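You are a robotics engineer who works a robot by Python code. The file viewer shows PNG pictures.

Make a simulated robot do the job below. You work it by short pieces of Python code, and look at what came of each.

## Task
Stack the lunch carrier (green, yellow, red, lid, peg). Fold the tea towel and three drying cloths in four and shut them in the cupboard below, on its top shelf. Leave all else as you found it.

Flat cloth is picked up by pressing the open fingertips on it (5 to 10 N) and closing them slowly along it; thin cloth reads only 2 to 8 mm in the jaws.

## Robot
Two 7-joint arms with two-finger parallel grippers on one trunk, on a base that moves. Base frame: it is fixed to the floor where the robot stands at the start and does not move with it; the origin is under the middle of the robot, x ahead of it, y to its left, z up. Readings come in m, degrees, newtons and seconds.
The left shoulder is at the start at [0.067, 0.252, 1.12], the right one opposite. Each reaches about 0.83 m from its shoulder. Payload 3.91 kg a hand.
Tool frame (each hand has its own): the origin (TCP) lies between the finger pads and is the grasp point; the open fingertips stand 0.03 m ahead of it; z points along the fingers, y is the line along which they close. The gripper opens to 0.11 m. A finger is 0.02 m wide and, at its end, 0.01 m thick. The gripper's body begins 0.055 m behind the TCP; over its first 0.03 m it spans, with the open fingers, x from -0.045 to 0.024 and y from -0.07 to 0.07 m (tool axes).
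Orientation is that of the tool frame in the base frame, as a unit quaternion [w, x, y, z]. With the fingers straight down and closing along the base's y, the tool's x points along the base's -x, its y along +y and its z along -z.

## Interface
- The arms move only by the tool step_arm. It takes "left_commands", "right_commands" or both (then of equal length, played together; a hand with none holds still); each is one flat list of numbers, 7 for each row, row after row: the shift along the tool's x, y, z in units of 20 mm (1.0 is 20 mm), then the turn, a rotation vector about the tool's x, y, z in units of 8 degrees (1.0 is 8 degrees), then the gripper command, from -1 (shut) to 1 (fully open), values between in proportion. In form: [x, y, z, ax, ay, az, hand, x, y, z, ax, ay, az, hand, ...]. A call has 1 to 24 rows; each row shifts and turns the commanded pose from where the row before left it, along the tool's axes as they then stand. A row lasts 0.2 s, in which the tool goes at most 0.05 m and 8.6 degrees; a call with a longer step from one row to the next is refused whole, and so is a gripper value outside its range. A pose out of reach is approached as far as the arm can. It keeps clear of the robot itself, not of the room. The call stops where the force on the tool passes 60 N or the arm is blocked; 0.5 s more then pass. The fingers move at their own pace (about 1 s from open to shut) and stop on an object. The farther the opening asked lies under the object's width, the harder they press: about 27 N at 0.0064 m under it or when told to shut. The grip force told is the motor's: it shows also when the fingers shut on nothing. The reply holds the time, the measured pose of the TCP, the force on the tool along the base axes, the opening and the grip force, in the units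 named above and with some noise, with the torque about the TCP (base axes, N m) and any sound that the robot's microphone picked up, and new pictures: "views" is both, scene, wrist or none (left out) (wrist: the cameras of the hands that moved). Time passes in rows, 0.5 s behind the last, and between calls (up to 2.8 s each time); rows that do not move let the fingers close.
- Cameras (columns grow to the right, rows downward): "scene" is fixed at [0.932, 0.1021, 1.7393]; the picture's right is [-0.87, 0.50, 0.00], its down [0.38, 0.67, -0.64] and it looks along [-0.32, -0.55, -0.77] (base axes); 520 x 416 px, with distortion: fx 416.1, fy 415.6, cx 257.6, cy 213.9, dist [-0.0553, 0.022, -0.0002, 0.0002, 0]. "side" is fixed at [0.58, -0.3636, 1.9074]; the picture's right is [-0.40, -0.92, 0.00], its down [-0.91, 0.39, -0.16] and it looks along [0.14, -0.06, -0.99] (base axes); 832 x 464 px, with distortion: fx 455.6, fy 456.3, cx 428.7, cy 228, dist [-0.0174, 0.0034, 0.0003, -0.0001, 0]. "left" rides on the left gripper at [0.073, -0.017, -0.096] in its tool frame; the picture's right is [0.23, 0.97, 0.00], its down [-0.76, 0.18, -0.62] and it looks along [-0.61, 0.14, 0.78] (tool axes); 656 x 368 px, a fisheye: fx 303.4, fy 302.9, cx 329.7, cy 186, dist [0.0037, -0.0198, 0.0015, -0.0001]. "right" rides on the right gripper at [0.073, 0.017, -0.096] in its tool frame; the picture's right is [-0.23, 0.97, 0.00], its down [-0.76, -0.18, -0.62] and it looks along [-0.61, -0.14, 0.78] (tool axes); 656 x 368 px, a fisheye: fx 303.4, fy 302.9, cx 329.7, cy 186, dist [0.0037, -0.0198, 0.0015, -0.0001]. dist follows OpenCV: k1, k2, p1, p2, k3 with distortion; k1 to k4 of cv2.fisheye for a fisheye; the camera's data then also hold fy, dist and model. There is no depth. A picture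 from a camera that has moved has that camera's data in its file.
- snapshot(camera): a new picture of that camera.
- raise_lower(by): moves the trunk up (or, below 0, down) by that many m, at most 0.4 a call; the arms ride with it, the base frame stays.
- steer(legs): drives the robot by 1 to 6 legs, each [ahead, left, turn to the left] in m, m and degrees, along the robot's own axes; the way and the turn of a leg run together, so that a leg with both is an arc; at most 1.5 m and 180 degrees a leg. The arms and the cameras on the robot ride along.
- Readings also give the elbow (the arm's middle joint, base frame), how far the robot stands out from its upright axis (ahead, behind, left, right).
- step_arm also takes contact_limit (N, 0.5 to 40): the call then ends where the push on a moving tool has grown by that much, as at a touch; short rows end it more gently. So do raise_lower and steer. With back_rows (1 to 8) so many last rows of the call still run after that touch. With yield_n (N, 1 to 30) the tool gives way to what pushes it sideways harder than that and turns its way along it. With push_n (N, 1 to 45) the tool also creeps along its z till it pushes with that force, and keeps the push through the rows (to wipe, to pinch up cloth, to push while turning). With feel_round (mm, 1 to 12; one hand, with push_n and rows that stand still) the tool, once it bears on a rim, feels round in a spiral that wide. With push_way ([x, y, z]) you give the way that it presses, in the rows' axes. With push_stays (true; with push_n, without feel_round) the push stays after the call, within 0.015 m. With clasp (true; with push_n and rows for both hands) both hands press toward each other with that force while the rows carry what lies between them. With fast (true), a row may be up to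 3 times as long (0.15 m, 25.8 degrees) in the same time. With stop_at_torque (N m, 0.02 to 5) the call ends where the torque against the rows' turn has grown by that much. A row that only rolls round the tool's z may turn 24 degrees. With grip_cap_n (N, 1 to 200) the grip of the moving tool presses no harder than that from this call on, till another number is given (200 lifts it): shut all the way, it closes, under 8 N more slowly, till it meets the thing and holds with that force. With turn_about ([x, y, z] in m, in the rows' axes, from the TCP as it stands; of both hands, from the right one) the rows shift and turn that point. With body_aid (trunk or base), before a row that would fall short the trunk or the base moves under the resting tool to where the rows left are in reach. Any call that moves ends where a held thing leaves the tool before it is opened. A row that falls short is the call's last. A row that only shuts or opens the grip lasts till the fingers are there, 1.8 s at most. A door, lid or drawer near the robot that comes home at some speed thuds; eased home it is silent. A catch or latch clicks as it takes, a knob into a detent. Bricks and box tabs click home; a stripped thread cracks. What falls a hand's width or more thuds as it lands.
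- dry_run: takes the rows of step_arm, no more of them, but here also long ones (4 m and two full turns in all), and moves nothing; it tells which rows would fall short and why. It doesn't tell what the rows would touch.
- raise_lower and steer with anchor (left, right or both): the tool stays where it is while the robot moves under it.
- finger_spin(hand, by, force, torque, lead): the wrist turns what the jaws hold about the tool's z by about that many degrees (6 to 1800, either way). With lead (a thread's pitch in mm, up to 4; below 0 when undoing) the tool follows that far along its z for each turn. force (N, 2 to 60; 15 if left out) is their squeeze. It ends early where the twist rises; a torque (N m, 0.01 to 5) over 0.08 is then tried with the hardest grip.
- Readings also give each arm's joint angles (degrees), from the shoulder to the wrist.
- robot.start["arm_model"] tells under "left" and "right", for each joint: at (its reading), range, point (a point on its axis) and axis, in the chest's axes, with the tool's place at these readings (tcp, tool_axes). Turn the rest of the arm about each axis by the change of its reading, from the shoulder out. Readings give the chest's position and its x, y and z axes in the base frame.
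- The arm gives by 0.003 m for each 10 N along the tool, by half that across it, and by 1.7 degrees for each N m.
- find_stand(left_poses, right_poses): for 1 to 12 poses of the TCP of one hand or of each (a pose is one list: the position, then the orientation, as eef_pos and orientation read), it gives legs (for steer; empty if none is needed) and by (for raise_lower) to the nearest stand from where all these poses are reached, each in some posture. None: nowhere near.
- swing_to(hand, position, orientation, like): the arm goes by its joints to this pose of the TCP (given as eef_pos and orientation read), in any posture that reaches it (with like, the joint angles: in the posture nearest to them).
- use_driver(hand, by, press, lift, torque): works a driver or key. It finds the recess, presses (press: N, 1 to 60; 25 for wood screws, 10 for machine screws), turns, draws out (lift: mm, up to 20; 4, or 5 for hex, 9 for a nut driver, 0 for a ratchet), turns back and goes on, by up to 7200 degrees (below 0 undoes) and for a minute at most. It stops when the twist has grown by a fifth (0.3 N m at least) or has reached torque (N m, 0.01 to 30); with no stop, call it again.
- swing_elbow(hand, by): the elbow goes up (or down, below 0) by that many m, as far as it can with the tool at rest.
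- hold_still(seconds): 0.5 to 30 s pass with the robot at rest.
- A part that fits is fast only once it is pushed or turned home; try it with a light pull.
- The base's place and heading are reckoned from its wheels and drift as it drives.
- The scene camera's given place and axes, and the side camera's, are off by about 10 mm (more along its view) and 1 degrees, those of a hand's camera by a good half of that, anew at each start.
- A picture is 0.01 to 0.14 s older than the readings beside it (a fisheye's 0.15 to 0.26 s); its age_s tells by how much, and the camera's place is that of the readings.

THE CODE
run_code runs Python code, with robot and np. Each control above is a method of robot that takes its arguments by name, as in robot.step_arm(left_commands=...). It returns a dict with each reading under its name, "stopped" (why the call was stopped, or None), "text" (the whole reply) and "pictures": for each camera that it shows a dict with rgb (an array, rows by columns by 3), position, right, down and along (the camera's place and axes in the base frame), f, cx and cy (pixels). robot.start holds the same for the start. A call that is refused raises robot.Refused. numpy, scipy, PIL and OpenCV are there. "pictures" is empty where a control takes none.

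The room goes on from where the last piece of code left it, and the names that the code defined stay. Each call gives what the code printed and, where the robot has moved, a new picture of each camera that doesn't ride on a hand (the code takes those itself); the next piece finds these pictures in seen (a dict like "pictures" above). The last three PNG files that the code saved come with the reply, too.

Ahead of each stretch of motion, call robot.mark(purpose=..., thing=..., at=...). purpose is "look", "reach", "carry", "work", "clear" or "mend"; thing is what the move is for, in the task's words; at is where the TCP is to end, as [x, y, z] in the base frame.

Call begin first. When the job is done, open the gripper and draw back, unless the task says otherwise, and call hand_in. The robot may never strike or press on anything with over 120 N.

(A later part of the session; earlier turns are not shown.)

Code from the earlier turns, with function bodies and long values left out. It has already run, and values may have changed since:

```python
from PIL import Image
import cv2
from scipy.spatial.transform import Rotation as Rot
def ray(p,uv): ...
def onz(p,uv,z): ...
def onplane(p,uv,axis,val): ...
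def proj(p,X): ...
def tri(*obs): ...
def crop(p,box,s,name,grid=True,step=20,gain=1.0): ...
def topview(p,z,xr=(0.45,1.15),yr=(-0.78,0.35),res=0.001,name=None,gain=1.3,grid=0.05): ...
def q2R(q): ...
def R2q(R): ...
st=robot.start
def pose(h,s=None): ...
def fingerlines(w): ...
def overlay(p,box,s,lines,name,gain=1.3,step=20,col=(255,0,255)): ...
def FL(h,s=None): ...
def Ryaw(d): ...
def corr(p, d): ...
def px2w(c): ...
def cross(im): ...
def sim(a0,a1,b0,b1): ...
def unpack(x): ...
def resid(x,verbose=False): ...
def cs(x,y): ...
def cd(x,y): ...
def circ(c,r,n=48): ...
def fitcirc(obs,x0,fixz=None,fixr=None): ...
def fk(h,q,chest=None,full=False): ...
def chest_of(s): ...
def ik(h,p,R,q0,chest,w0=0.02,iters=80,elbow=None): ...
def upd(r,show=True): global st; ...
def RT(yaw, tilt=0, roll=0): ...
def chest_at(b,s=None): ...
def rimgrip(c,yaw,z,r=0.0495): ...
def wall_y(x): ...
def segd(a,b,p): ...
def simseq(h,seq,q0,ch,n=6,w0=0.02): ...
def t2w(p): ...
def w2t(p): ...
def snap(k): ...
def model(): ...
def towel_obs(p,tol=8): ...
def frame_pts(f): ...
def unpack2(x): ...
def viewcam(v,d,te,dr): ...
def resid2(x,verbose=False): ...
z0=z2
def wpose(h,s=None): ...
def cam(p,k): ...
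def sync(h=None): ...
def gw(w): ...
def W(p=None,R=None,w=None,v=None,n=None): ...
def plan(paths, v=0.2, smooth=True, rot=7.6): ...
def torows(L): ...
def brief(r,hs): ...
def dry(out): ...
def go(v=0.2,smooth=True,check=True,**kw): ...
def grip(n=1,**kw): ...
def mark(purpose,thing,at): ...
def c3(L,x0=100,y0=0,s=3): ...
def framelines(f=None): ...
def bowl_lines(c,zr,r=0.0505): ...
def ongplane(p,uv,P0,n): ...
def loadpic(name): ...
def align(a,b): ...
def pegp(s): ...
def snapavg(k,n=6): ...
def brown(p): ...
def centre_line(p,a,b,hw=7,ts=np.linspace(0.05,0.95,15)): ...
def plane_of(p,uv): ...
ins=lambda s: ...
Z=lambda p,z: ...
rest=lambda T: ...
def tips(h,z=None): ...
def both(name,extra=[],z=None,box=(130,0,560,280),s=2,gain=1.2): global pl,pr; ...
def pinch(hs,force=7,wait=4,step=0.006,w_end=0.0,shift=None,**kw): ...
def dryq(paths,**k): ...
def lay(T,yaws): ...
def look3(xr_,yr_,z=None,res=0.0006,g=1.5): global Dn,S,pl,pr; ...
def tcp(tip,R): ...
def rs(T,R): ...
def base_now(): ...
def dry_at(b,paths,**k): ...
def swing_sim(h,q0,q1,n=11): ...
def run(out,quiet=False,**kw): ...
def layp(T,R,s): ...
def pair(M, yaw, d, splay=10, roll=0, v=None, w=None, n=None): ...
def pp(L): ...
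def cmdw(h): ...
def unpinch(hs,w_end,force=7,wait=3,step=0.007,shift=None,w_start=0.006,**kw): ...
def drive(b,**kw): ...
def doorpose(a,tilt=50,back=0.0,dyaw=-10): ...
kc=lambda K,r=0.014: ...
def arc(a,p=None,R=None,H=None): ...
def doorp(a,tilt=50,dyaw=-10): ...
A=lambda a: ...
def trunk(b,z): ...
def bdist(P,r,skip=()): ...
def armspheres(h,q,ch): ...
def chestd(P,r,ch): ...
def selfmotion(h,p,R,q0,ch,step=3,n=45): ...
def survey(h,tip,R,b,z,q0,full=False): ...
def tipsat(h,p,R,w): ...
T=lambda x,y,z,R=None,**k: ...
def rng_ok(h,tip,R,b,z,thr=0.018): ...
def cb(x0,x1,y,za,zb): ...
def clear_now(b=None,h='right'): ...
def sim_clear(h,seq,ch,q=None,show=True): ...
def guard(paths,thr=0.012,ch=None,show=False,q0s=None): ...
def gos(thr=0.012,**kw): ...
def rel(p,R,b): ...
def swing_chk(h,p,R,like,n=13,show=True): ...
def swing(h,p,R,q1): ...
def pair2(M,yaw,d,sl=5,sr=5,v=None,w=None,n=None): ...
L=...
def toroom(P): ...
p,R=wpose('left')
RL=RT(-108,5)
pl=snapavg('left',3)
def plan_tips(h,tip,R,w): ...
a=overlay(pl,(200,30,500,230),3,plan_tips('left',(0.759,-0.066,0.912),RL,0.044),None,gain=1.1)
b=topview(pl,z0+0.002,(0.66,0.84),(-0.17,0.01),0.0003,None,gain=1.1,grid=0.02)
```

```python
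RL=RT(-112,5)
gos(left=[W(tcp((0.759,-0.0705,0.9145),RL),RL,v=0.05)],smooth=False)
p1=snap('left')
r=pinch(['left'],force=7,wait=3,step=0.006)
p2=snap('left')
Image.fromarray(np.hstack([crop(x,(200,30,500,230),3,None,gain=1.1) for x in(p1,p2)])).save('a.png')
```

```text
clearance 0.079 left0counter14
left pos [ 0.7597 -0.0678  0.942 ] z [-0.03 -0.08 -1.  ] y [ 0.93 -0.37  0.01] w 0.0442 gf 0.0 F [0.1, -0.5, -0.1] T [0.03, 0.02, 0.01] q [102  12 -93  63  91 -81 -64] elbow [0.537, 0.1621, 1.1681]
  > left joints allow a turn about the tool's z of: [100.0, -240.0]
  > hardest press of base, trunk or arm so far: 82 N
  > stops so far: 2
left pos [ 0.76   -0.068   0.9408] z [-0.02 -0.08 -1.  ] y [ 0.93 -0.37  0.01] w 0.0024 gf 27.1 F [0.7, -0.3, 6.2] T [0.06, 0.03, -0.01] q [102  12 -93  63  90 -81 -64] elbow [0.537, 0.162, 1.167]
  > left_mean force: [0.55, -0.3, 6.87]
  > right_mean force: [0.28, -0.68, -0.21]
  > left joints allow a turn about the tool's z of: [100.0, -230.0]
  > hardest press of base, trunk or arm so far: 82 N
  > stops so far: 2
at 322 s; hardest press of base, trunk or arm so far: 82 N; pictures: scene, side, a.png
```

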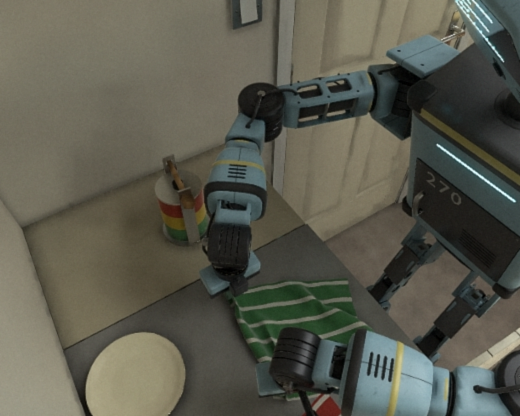

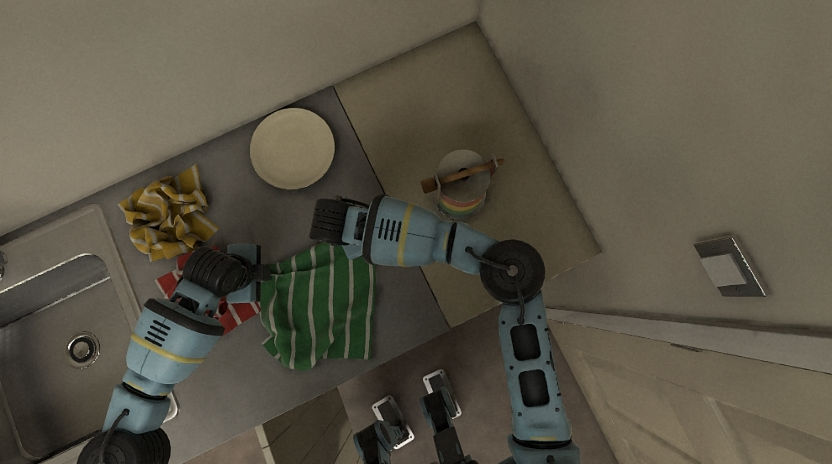

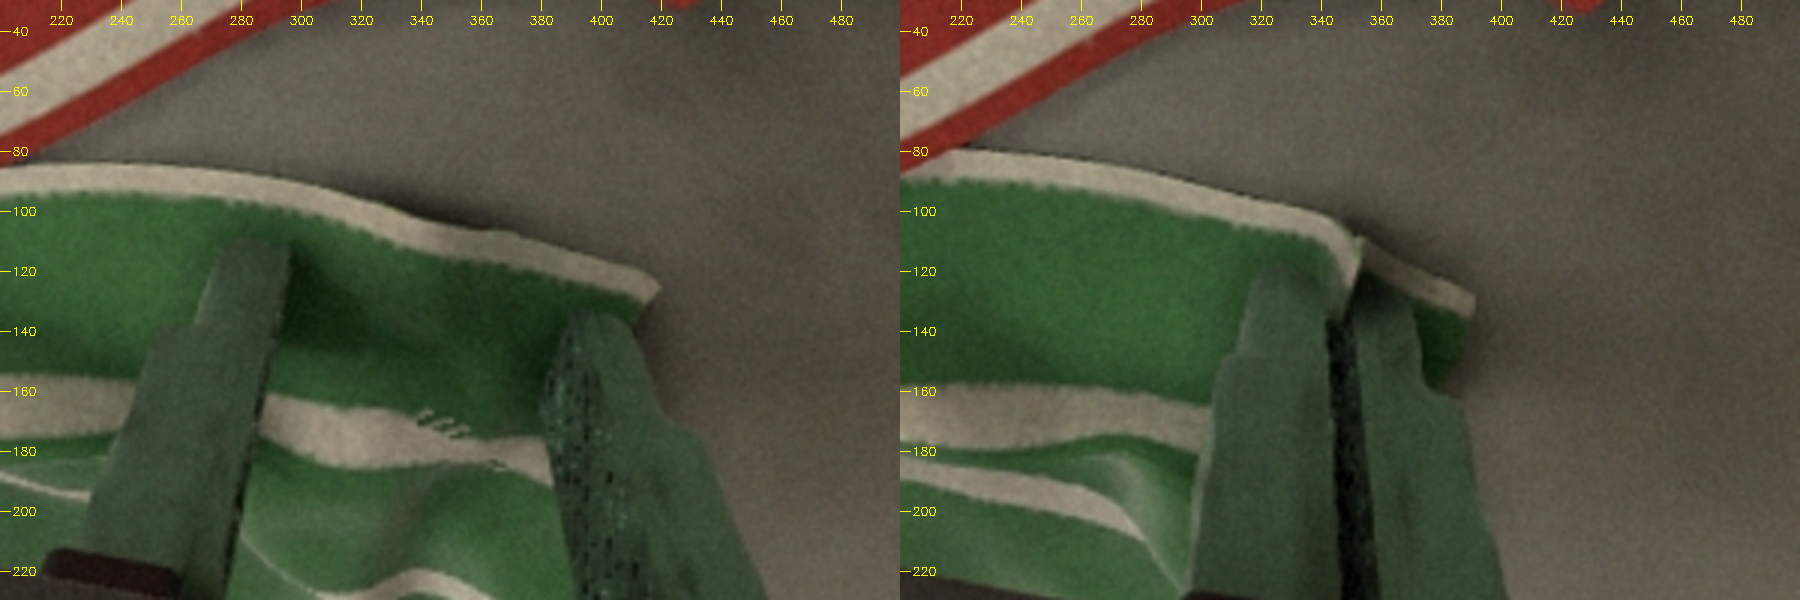

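```python
sync(); pl_,Rl_=wpose('left'); pr_,Rq_=wpose('right')
L=[(W(pl_+[0,0,0.025],v=0.08),W(pr_+[0,0,0.006])),pair2((0.71,-0.165,1.08),-88,0.232,5,0),pair2((0.665,-0.14,1.205),-88,0.234,5,3)]
mark('work','green drying cloth',L[-1][1]['p'])
gos(thr=0.025,v=0.18,**pp(L))
S=snapavg('scene',4); Dn=snapavg('side',4); pl=snapavg('left',2); pr=snapavg('right',2)
a=crop(S,(250,180,430,416),4,None,gain=1.5); b=crop(pl,(260,0,440,236),4,None,gain=0.9); c=crop(pr,(280,0,400,236),4,None,gain=1.3)
Image.fromarray(np.hstack([a,b,c])).save('a.png')
crop(Dn,(150,260,350,390),6,'b.png',gain=1.7);
```

```text
clearance 0.034 right0peg12
left pos [ 0.6637 -0.0197  1.2326] z [-0.01 -0.09 -1.  ] y [ 1.    0.03 -0.01] w 0.0024 gf 27.1 F [-0.5, -0.5, -0.6] T [0.03, -0.05, -0.01] q [ 129   26  -82   86  111 -103  -28] elbow [0.494, 0.2421, 1.319]
right pos [ 0.6701 -0.2586  1.2358] z [-0.01  0.05 -1.  ] y [-1.   -0.04  0.  ] w 0.0027 gf 26.9 F [-0.1, 0.0, -0.6] T [0.02, -0.02, 0.0] q [ 132   29  -85   88  112 -104  -26] elbow [0.5282, -0.516, 1.329]
  > left joints allow a turn about the tool's z of: [140.0, -230.0]
  > right joints allow a turn about the tool's z of: [220.0, -150.0]
  > hardest press of base, trunk or arm so far: 82 N
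  > stops so far: 2
at 325 s; hardest press of base, trunk or arm so far: 82 N; pictures: scene, side, a.png, b.png
```

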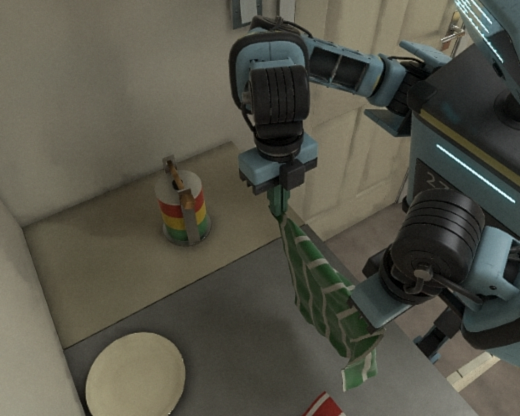

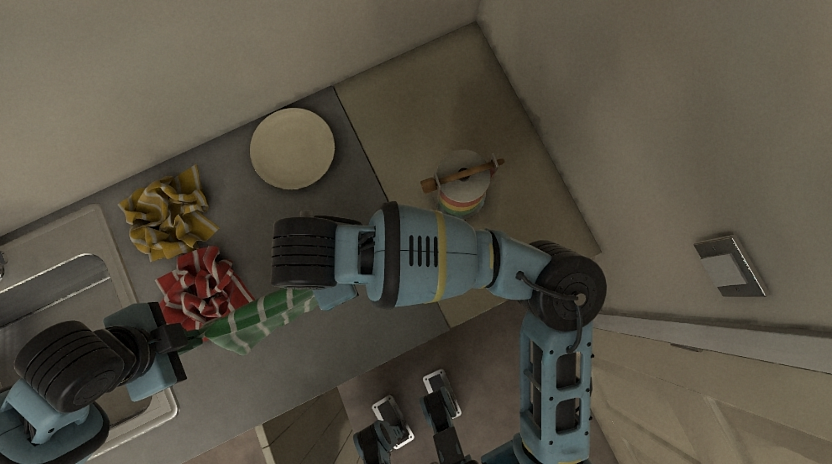

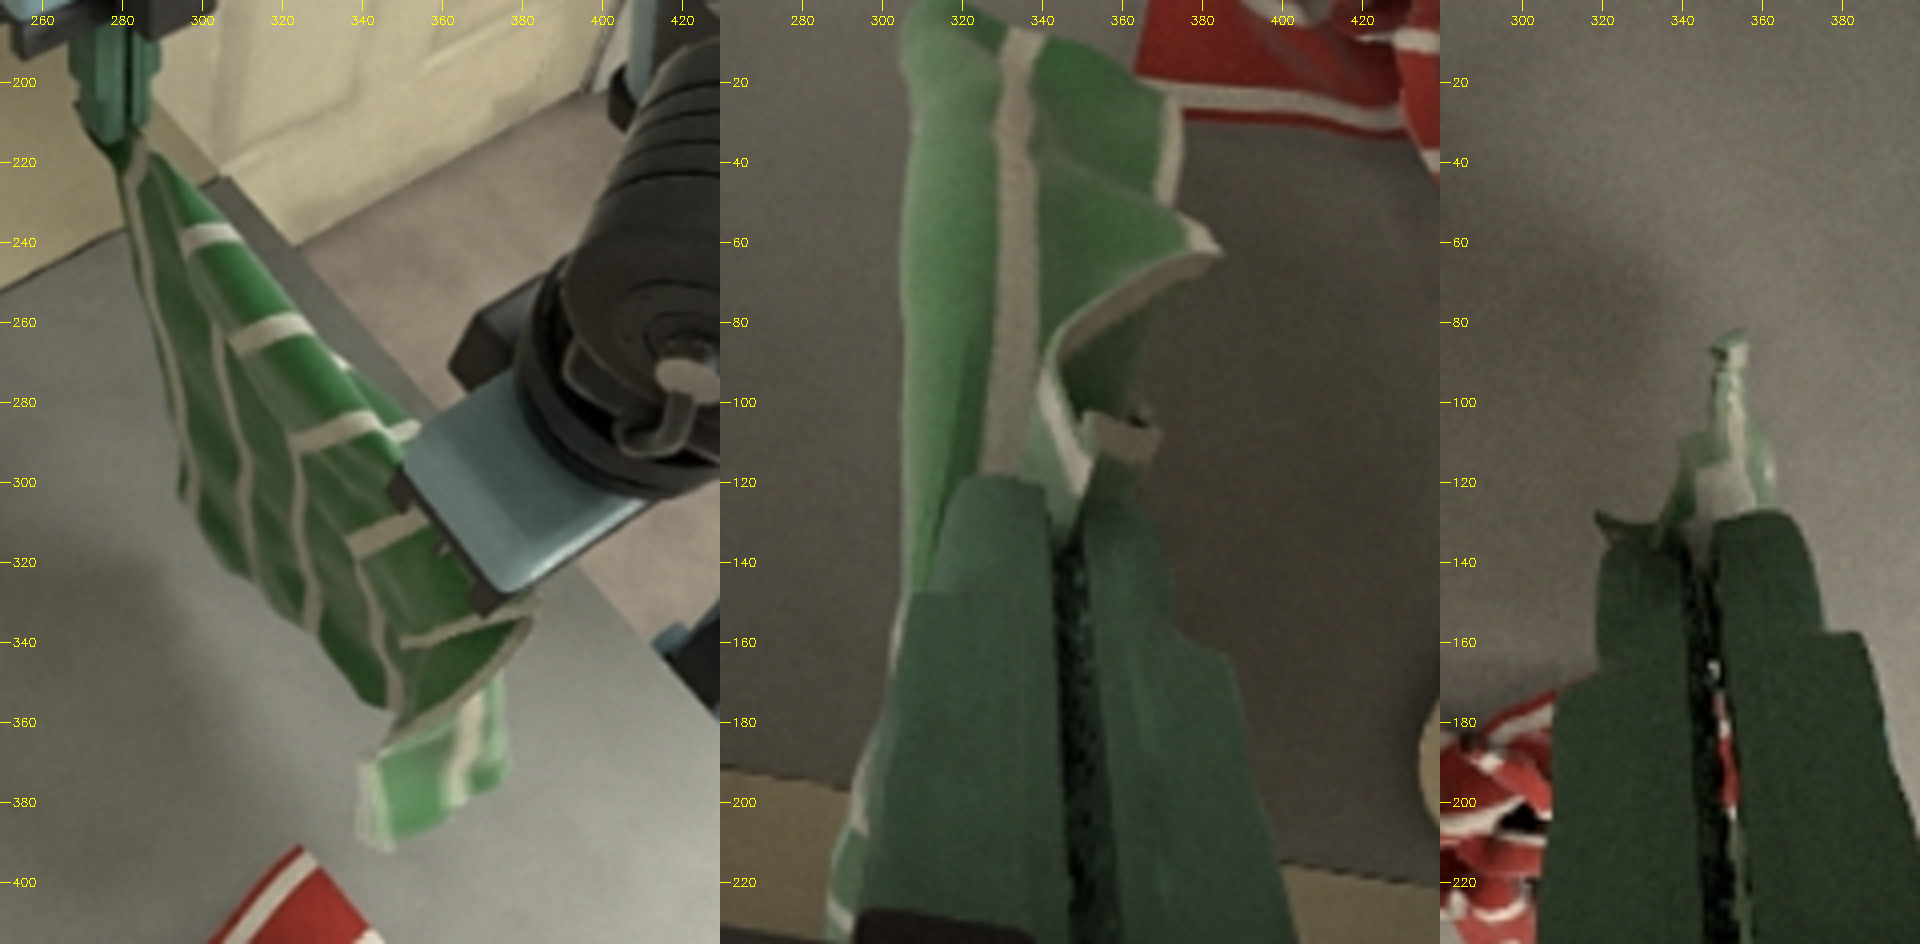

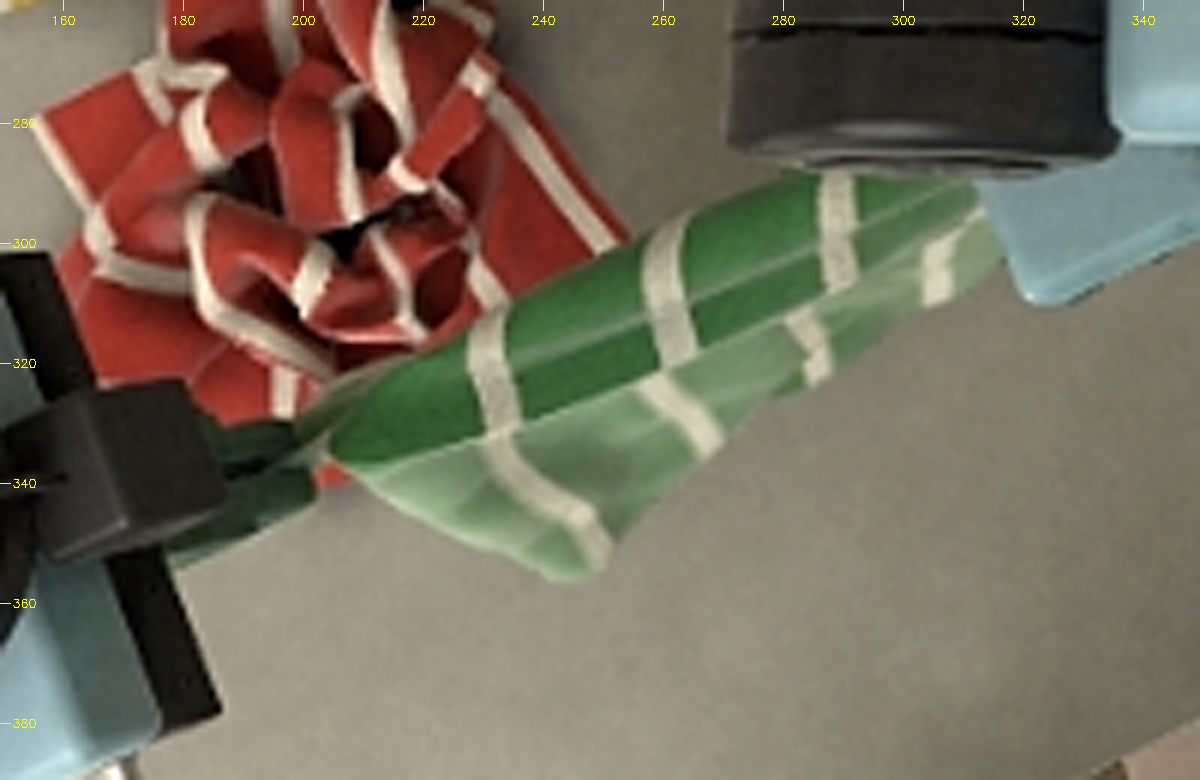

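```python
mark('mend','green drying cloth',wpose('right')[0]+[0,-0.014,0])
for d in (0.252,0.262):
    r=go(**pp([pair2((0.665,-0.14,1.205),-88,d,5,3,v=0.02)]),smooth=False,quiet=True)
    print(d,st['left_ft_force'],st['right_ft_force'],st['left_gripper_width'],st['right_gripper_width'])
def hang(name='a.png'):
    global S,Dn,pl,pr
    S=snapavg('scene',4); Dn=snapavg('side',2); pl=snapavg('left',2); pr=snapavg('right',2)
    a=crop(S,(250,180,430,416),4,None,gain=1.5); b=crop(pl,(260,0,440,236),4,None,gain=0.9); c=crop(pr,(280,0,400,236),4,None,gain=1.3)
    Image.fromarray(np.hstack([a,b,c])).save(name)
hang()
```

```text
0.252 [0.3, -4.1, -0.7] [-0.1, 3.1, 0.0] 0.0024 0.0027
0.262 [0.4, -8.1, -0.6] [-0.5, 7.2, -0.1] 0.0024 0.0027
at 328 s; hardest press of base, trunk or arm so far: 82 N; pictures: scene, side, a.png
```

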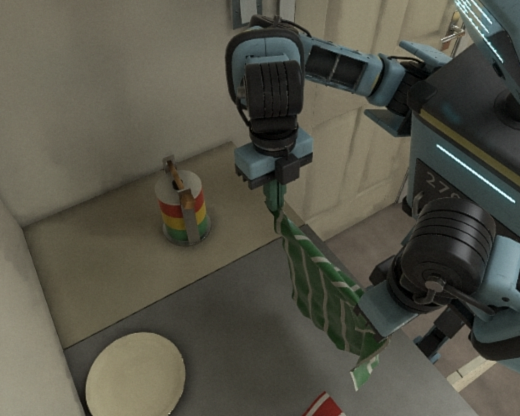

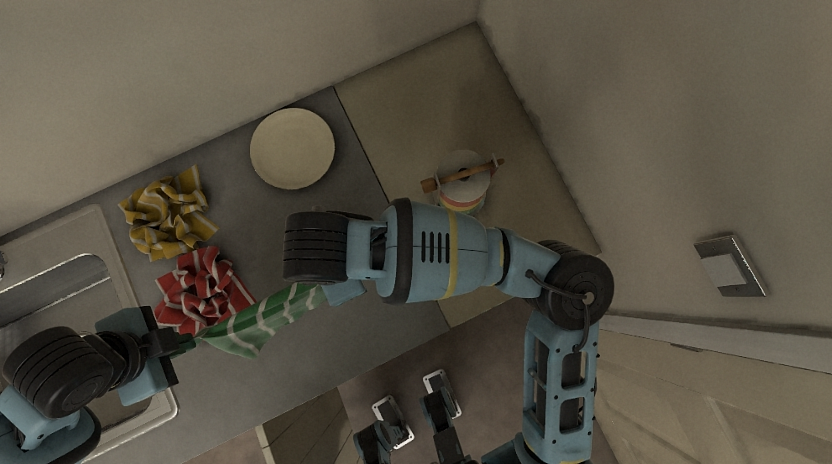

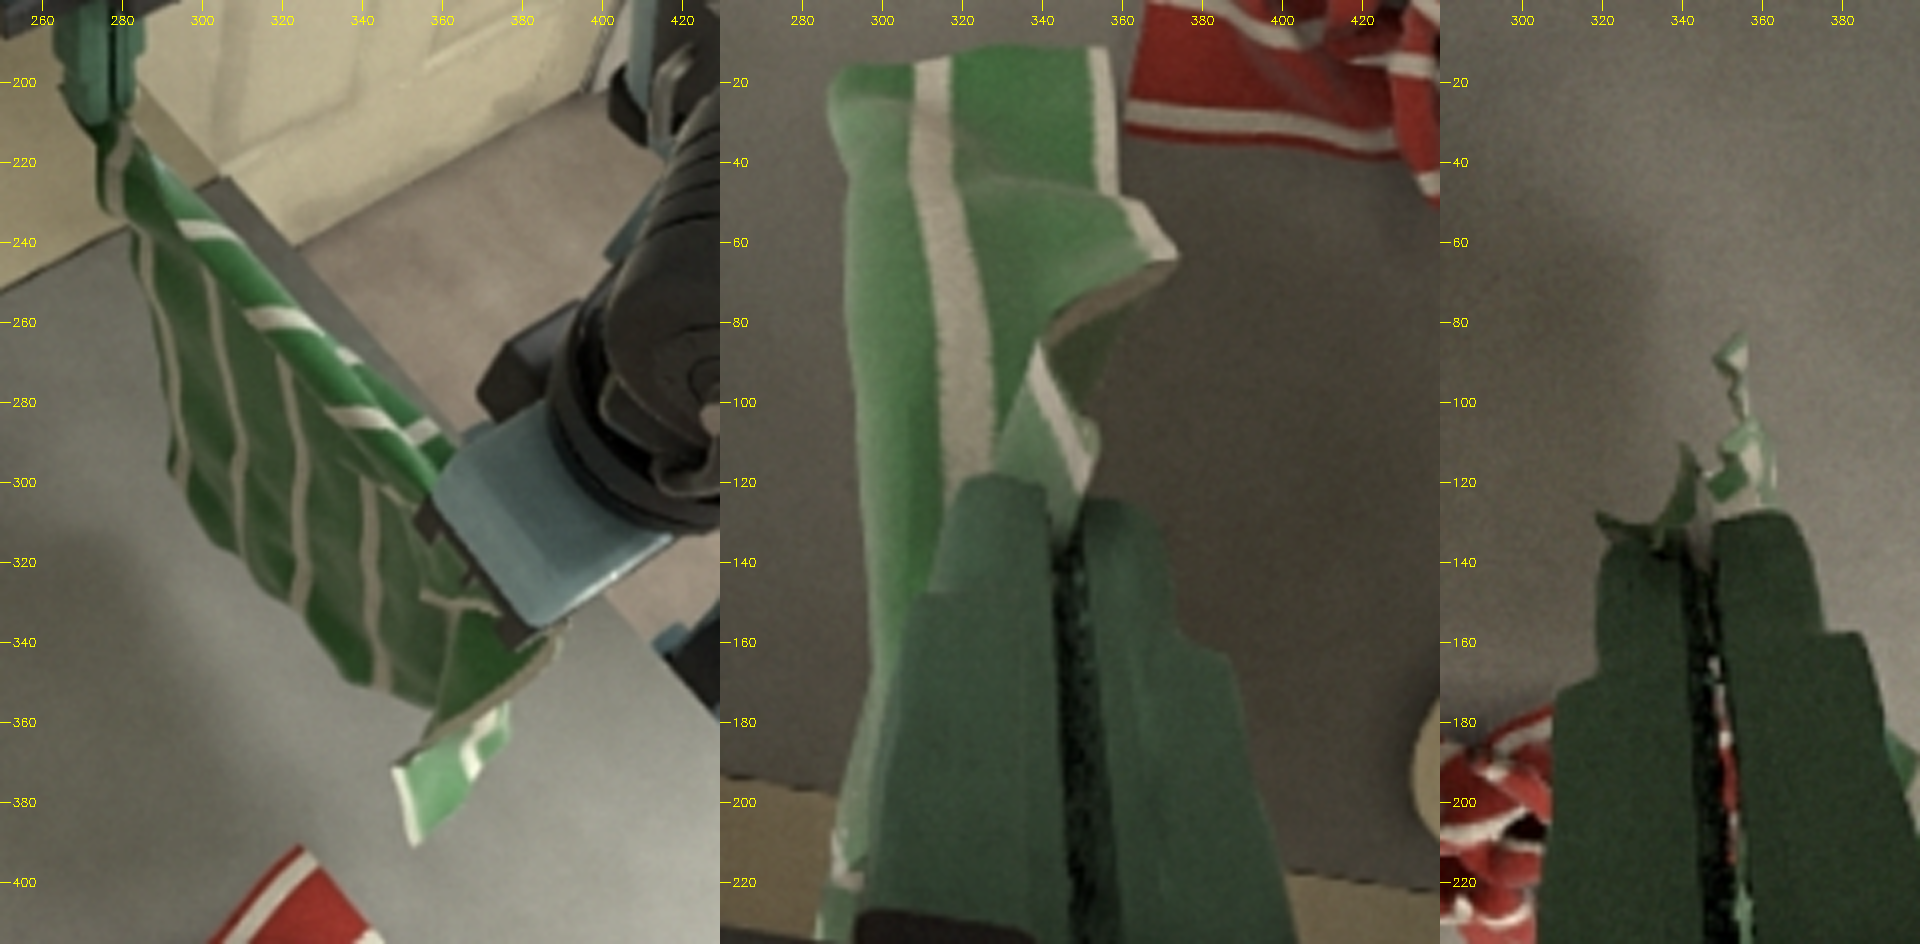

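```python
S=snapavg('scene',12); Dn=snapavg('side',10); pl=snapavg('left',6); pr=snapavg('right',6)
for n,o in [('BL',((S,(353,391)),(pl,(358,11)))),('kink',((S,(349,371)),(pl,(374,63)))),('edge top',((S,(391,338)),(pl,(339,86)))),('BR',((S,(291,297)),(pr,(356,82)))),('#2 bottom',((S,(367,374)),(pl,(313,14))))]:
    print(n,tri(*o))
for h in('left','right'):
    p,R=wpose(h); print(h,p+0.03*R[:,2])
crop(S,(260,195,410,400),6,'a.png',step=10,gain=1.7)
crop(Dn,(170,265,350,375),8,'b.png',step=10,gain=1.8)
def planeview(p,x,yr,zr,res=0.0004,gain=1.6):
    ys=np.arange(yr[0],yr[1],res); zs=np.arange(zr[1],zr[0],-res); Y,Zz=np.meshgrid(ys,zs)
    uv=proj(p,np.stack([x-0.035*(Y.ravel()+0.14),Y.ravel(),Zz.ravel()],1)).reshape(Y.shape+(2,)).astype(np.float32)
    im=np.clip(cv2.remap(p['rgb'],uv[...,0],uv[...,1],cv2.INTER_CUBIC).astype(float)*gain,0,255).astype(np.uint8)
    for y in np.arange(np.ceil(yr[0]/.05)*.05,yr[1],.05):
        for z in np.arange(np.ceil(zr[0]/.05)*.05,zr[1],.05): cv2.drawMarker(im,(int((y-yr[0])/res),int((zr[1]-z)/res)),(0,255,255),cv2.MARKER_CROSS,6,1)
        cv2.putText(im,'%.2f'%y,(int((y-yr[0])/res)-15,12),0,0.4,(255,255,0),1)
    for z in np.arange(np.ceil(zr[0]/.05)*.05,zr[1],.05): cv2.putText(im,'%.2f'%z,(2,int((zr[1]-z)/res)),0,0.4,(255,255,0),1)
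    return im
Image.fromarray(planeview(S,0.66,(-0.32,0.06),(0.9,1.24))).save('c.png')
```

```text
BL (array([0.6732, 0.012 , 0.9913]), [0.0006, 0.0006])
kink (array([ 0.6901, -0.006 ,  1.086 ]), [0.0035, 0.0035])
edge top (array([0.6556, 0.0118, 1.1978]), [0.0007, 0.0007])
BR (array([ 0.6555, -0.2015,  0.9704]), [0.0044, 0.0044])
#2 bottom (array([ 0.6283, -0.0035,  0.9784]), [0.0024, 0.0024])
left [ 0.6628 -0.0114  1.2025]
right [ 0.6704 -0.2684  1.2054]
at 329 s; hardest press of base, trunk or arm so far: 82 N; pictures: a.png, b.png, c.png
```

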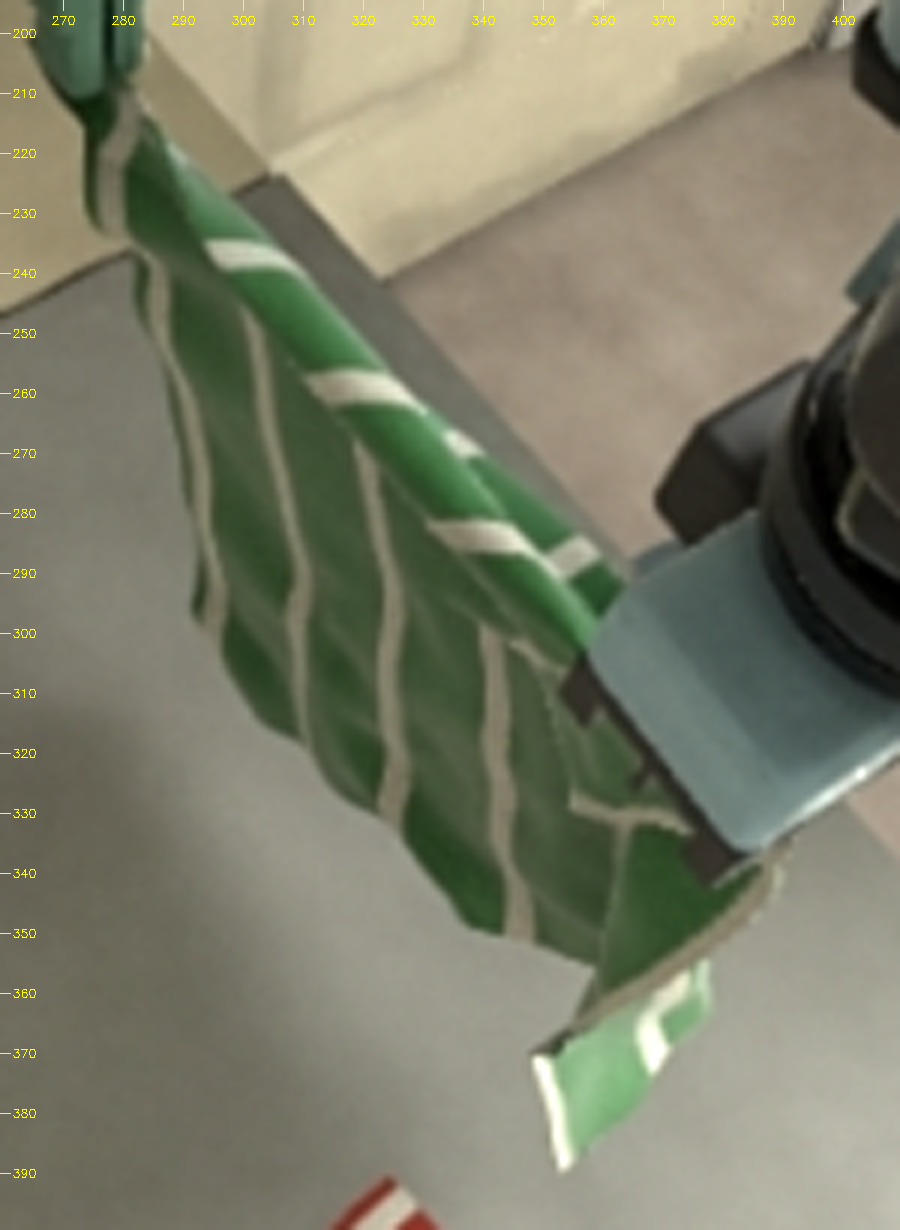

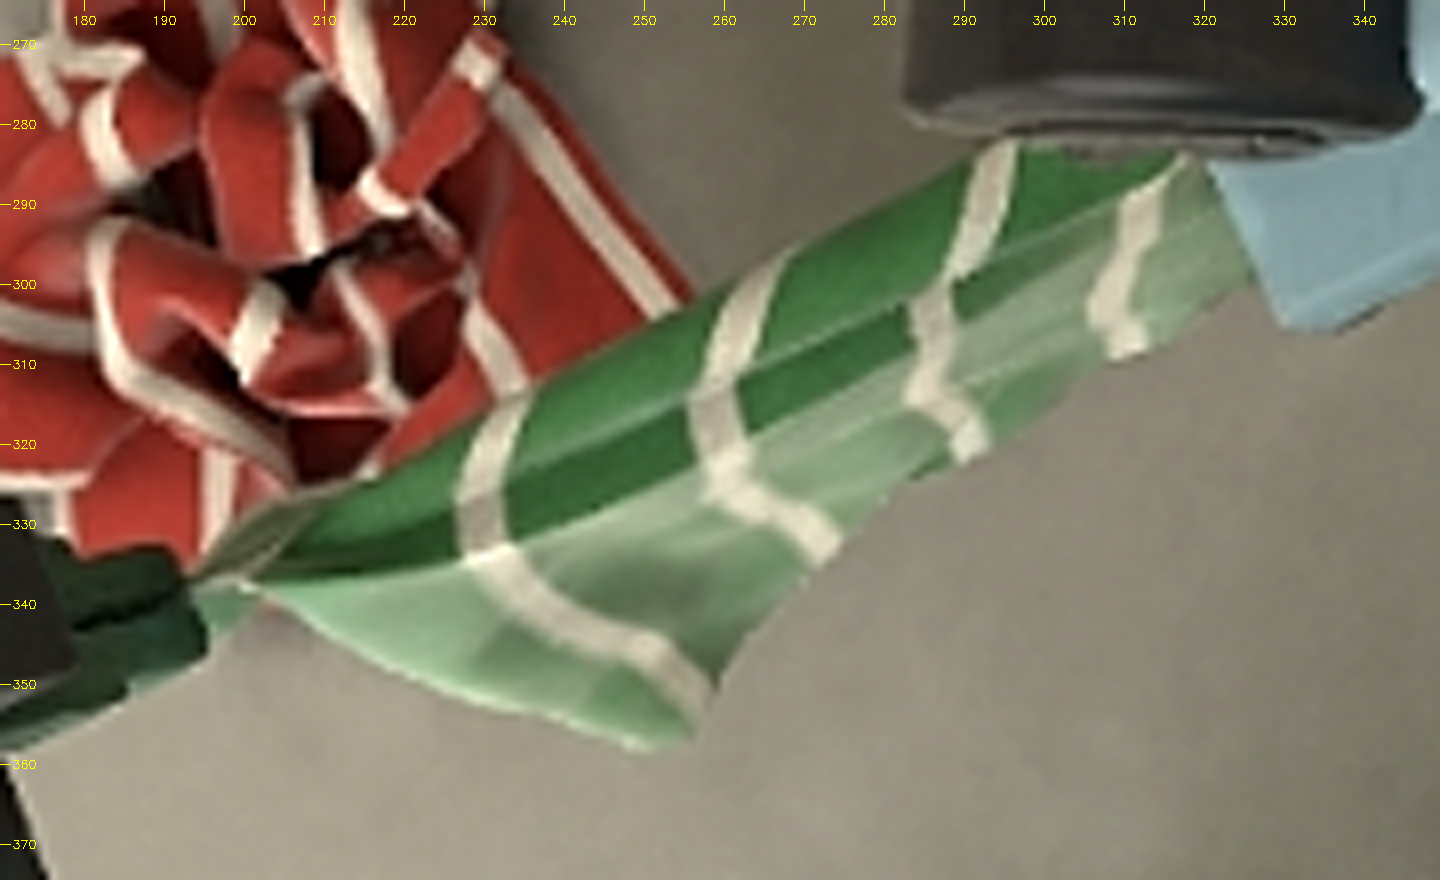

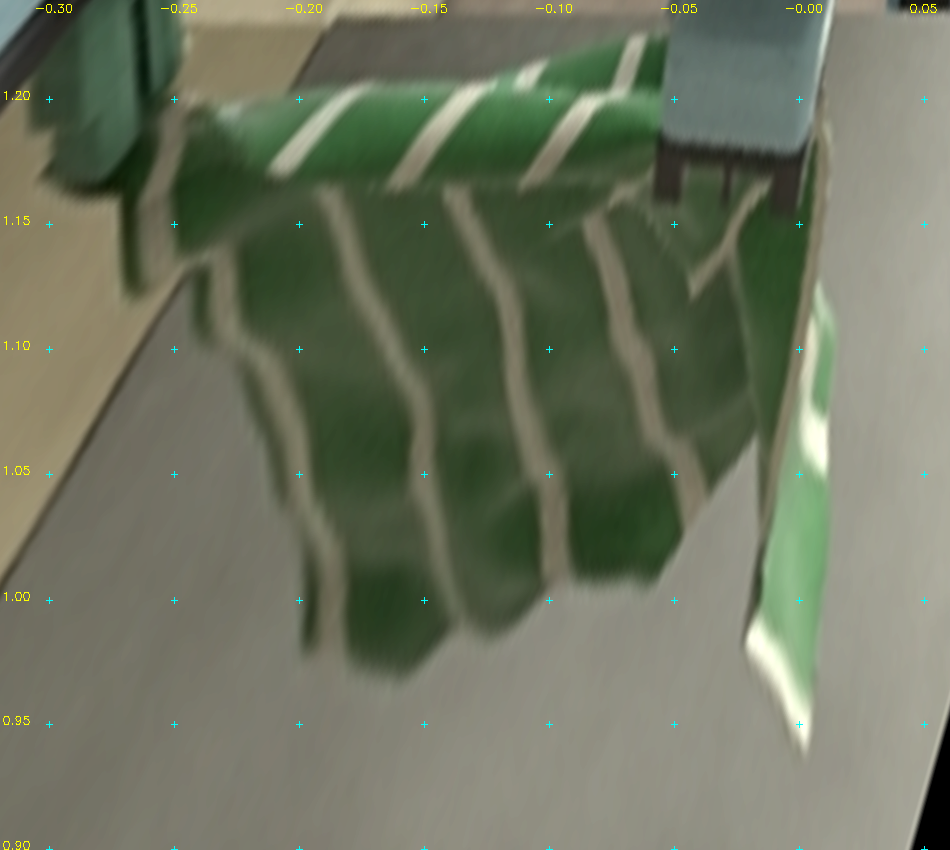

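```python
L=[pair2((0.765,-0.185,1.17),-88,0.25,5,0,v=0.15),pair2((0.765,-0.19,1.135),-88,0.25,5,0,v=0.12),pair2((0.68,-0.19,1.04),-88,0.25,5,0,v=0.12),pair2((0.59,-0.19,0.975),-88,0.25,5,0,v=0.12)]
print(guard(pp(L),None,show=True))
mark('mend','green drying cloth',L[-1][0]['p'])
gos(thr=0.025,**pp(L))
look3((0.45,0.87),(-0.38,0.04),res=0.0007)
```

```text
left 0 [ 0.761 -0.057  1.2  ] min 0.248 door0 [ 126    9  -86   54  104 -101  -43] elbow [0.53 0.14 1.3 ] err 0.000
   left 1 [ 0.761 -0.062  1.165] min 0.248 door0 [123  10 -87  58 102 -98 -41] elbow [0.53 0.15 1.29] err 0.000
   left 2 [ 0.676 -0.062  1.07 ] min 0.204 counter14 [115  22 -90  91  98 -88 -22] elbow [0.52 0.22 1.24] err 0.000
   left 3 [ 0.586 -0.062  1.005] min 0.139 counter14 [111  28 -94 113  91 -81  -7] elbow [0.51 0.25 1.22] err 0.000
   right 0 [ 0.769 -0.31   1.2  ] min 0.151 frame4 [ 127   26  -89   67  102 -105  -46] elbow [ 0.54 -0.5   1.31] err 0.000
   right 1 [ 0.769 -0.315  1.165] min 0.142 peg12 [ 124   29  -90   71  101 -101  -45] elbow [ 0.54 -0.51  1.29] err 0.000
   right 2 [ 0.684 -0.315  1.07 ] min 0.069 carrier12 [118  41 -93 101  97 -92 -29] elbow [ 0.52 -0.58  1.25] err 0.000
   right 3 [ 0.594 -0.315  1.005] min 0.061 frame4 [113  47 -97 122  90 -85 -14] elbow [ 0.5  -0.61  1.22] err 0.000
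(np.float64(0.061409794879956736), 'right3frame4')
clearance 0.061 right3frame4
left pos [ 0.5861 -0.0625  1.0038] z [-0.01 -0.09 -1.  ] y [ 1.    0.03 -0.01] w 0.0024 gf 27.2 F [0.9, -3.1, 0.1] T [-0.02, 0.12, -0.01] q [109  30 -94 114  90 -81  -8] elbow [0.505, 0.261, 1.2092]
right pos [ 0.5948 -0.3149  1.0053] z [ 0. -0. -1.] y [-1.   -0.04 -0.  ] w 0.0027 gf 26.8 F [-0.1, 2.3, 0.0] T [0.14, -0.01, -0.01] q [113  46 -97 122  90 -85 -14] elbow [0.505, -0.601, 1.223]
  > left joints allow a turn about the tool's z of: [160.0, -180.0]
  > right joints allow a turn about the tool's z of: [180.0, -150.0]
  > hardest press of base, trunk or arm so far: 82 N
  > stops so far: 2
at 333 s; hardest press of base, trunk or arm so far: 82 N; pictures: scene, side, a.png, b.png
```

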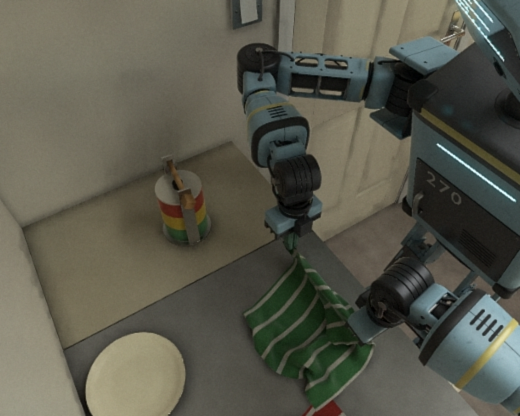

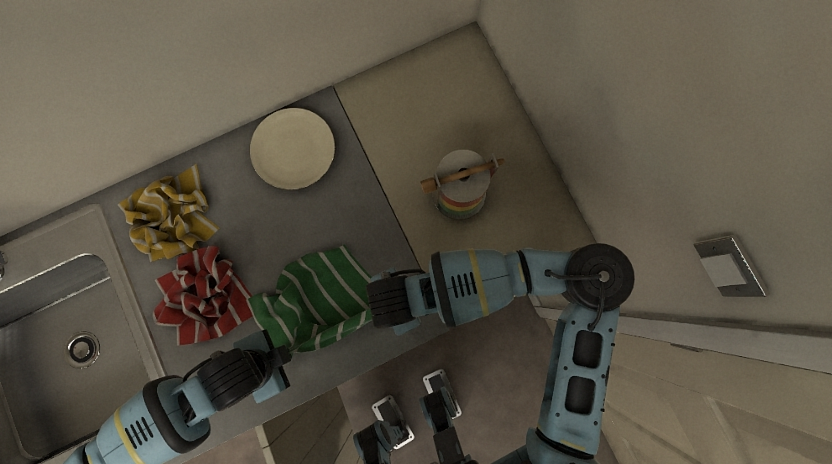

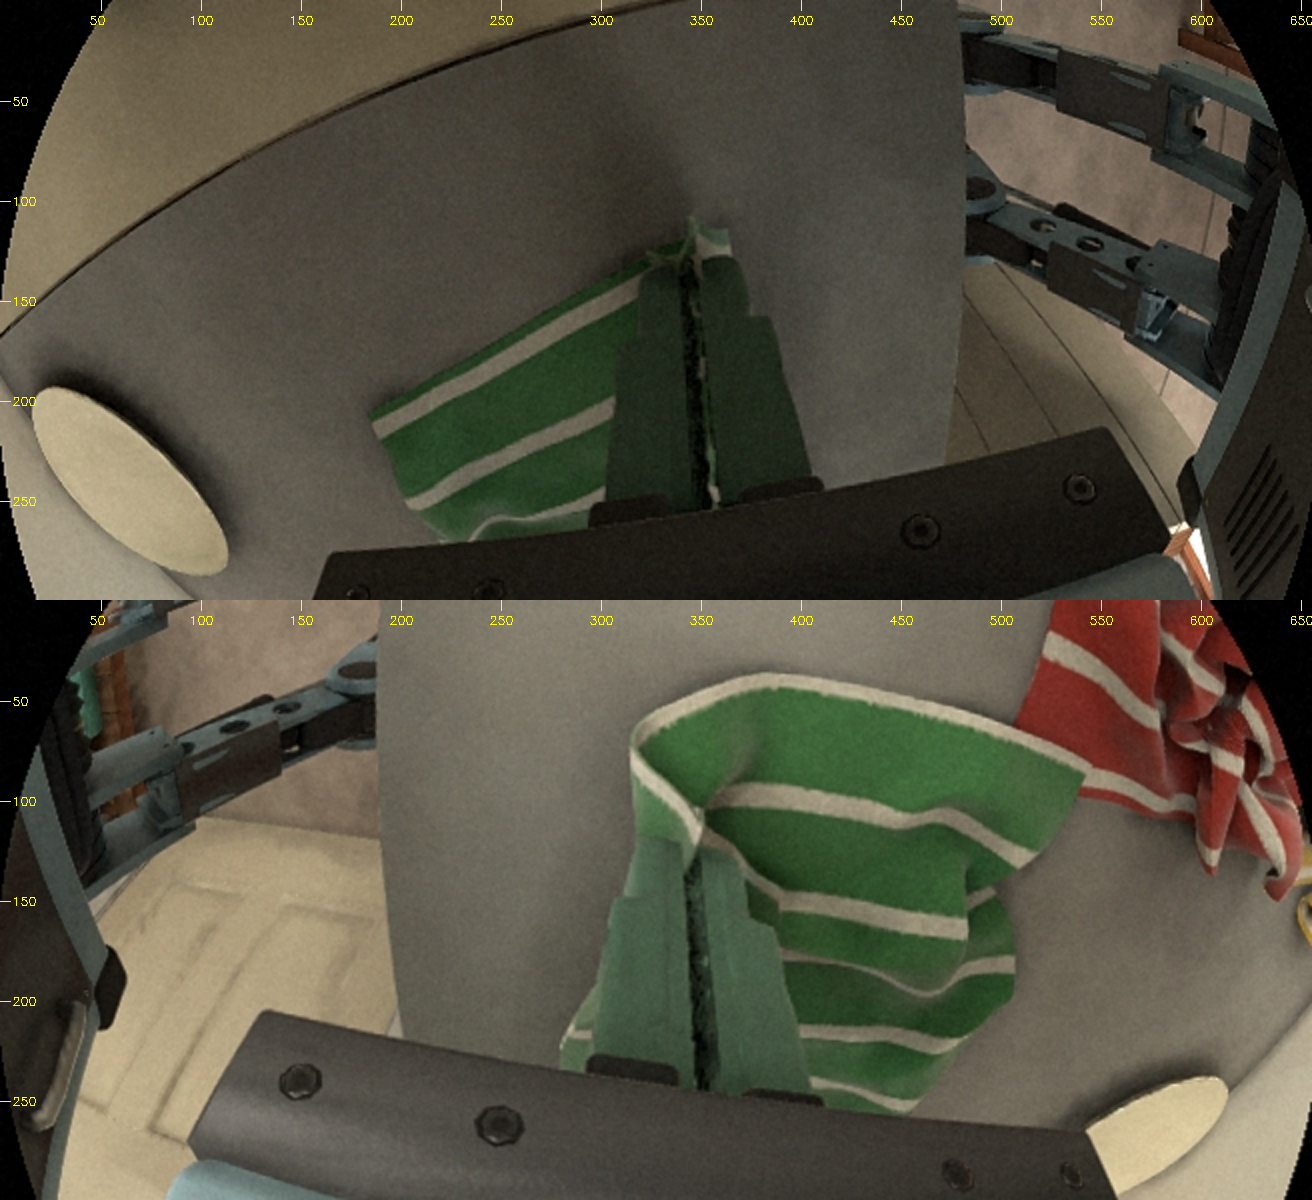

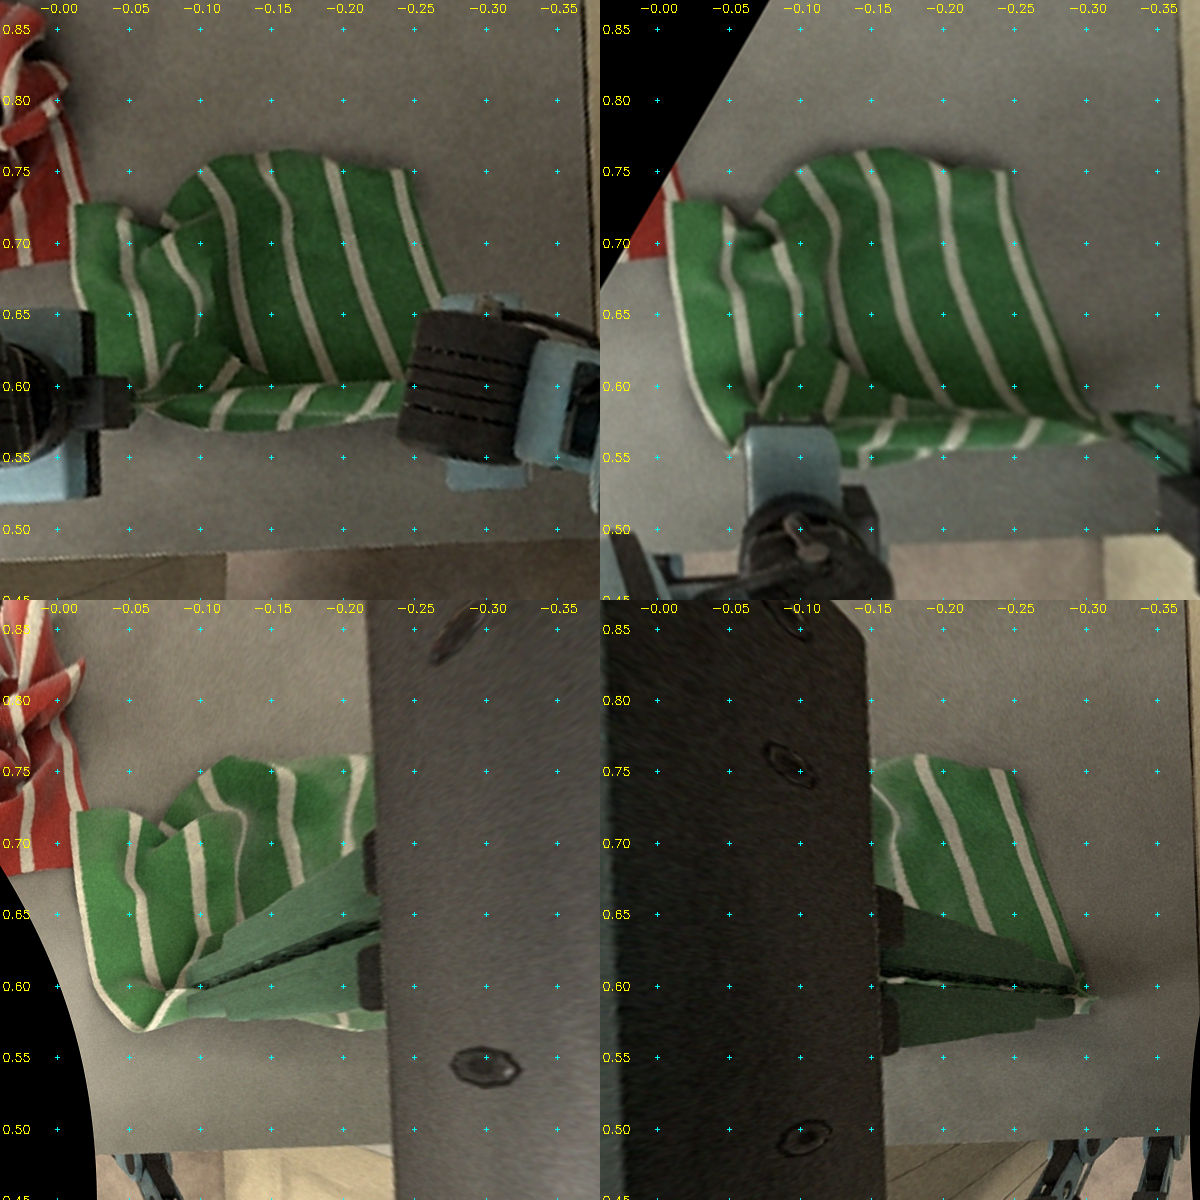

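```python
RLr=Rot.from_euler('y',-18,degrees=True).as_matrix()@RT(-88,3); RRq=RT(92,14)
print(RLr[:,2])
P=dict(left=[W(tcp((0.545,-0.068,0.955),RLr),RLr,v=0.1),W(tcp((0.525,-0.072,0.938),RLr),v=0.1),W()],
       right=[W(tcp((0.62,-0.24,1.02),RT(92,6)),RT(92,6)),W(tcp((0.69,-0.085,0.99),RRq),RRq),W(tcp((0.687,-0.068,0.922),RRq),v=0.08)])
print(guard(P,None,show=True)); print(dryq(P))
mark('mend','green drying cloth',P['right'][-1]['p'])
gos(thr=0.02,v=0.15,**P)
look3((0.45,0.87),(-0.38,0.04),res=0.0007)
```

```text
[ 0.3103 -0.0523 -0.9492]
   left 0 [ 0.536 -0.066  0.983] min 0.102 counter14 [ 111   27 -101  132   66  -82   17] elbow [0.51 0.25 1.21] err 0.000
   left 1 [ 0.516 -0.07   0.966] min 0.088 counter14 [ 109   25 -103  135   63  -83   21] elbow [0.52 0.24 1.2 ] err 0.000
   left 2 [ 0.516 -0.07   0.966] min 0.088 counter14 [ 109   25 -103  135   63  -83   21] elbow [0.52 0.24 1.2 ] err 0.000
   right 0 [ 0.62  -0.243  1.05 ] min 0.092 frame4 [115  37 -92 113  97 -84 -13] elbow [ 0.53 -0.56  1.24] err 0.000
   right 1 [ 0.69  -0.092  1.019] min 0.092 carrier4 [108  13 -91  82  95 -76 -20] elbow [ 0.57 -0.42  1.21] err 0.000
   right 2 [ 0.687 -0.075  0.951] min 0.078 carrier4 [103  10 -94  79  90 -70 -20] elbow [ 0.57 -0.4   1.17] err 0.000
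(np.float64(0.07841087934469937), 'right2carrier4')
every row is in reach
clearance 0.078 right2carrier4
left pos [ 0.5151 -0.0697  0.9655] z [ 0.3  -0.05 -0.95] y [0.95 0.03 0.3 ] w 0.0024 gf 27.0 F [0.2, 0.0, 0.6] T [0.0, 0.07, 0.02] q [ 108   27 -103  136   62  -84   20] elbow [0.5131, 0.2461, 1.1979]
right pos [ 0.6863 -0.075   0.9537] z [-0.01  0.24 -0.97] y [-1.   -0.04  0.  ] w 0.0027 gf 27.1 F [-0.9, 0.0, 4.5] T [0.02, -0.1, -0.02] q [103   8 -94  78  91 -71 -20] elbow [0.573, -0.3968, 1.1739]
  > left joints allow a turn about the tool's z of: [230.0, -170.0]
  > right joints allow a turn about the tool's z of: [190.0, -150.0]
  > hardest press of base, trunk or arm so far: 82 N
  > stops so far: 2
at 337 s; hardest press of base, trunk or arm so far: 82 N; pictures: scene, side, a.png, b.png
```

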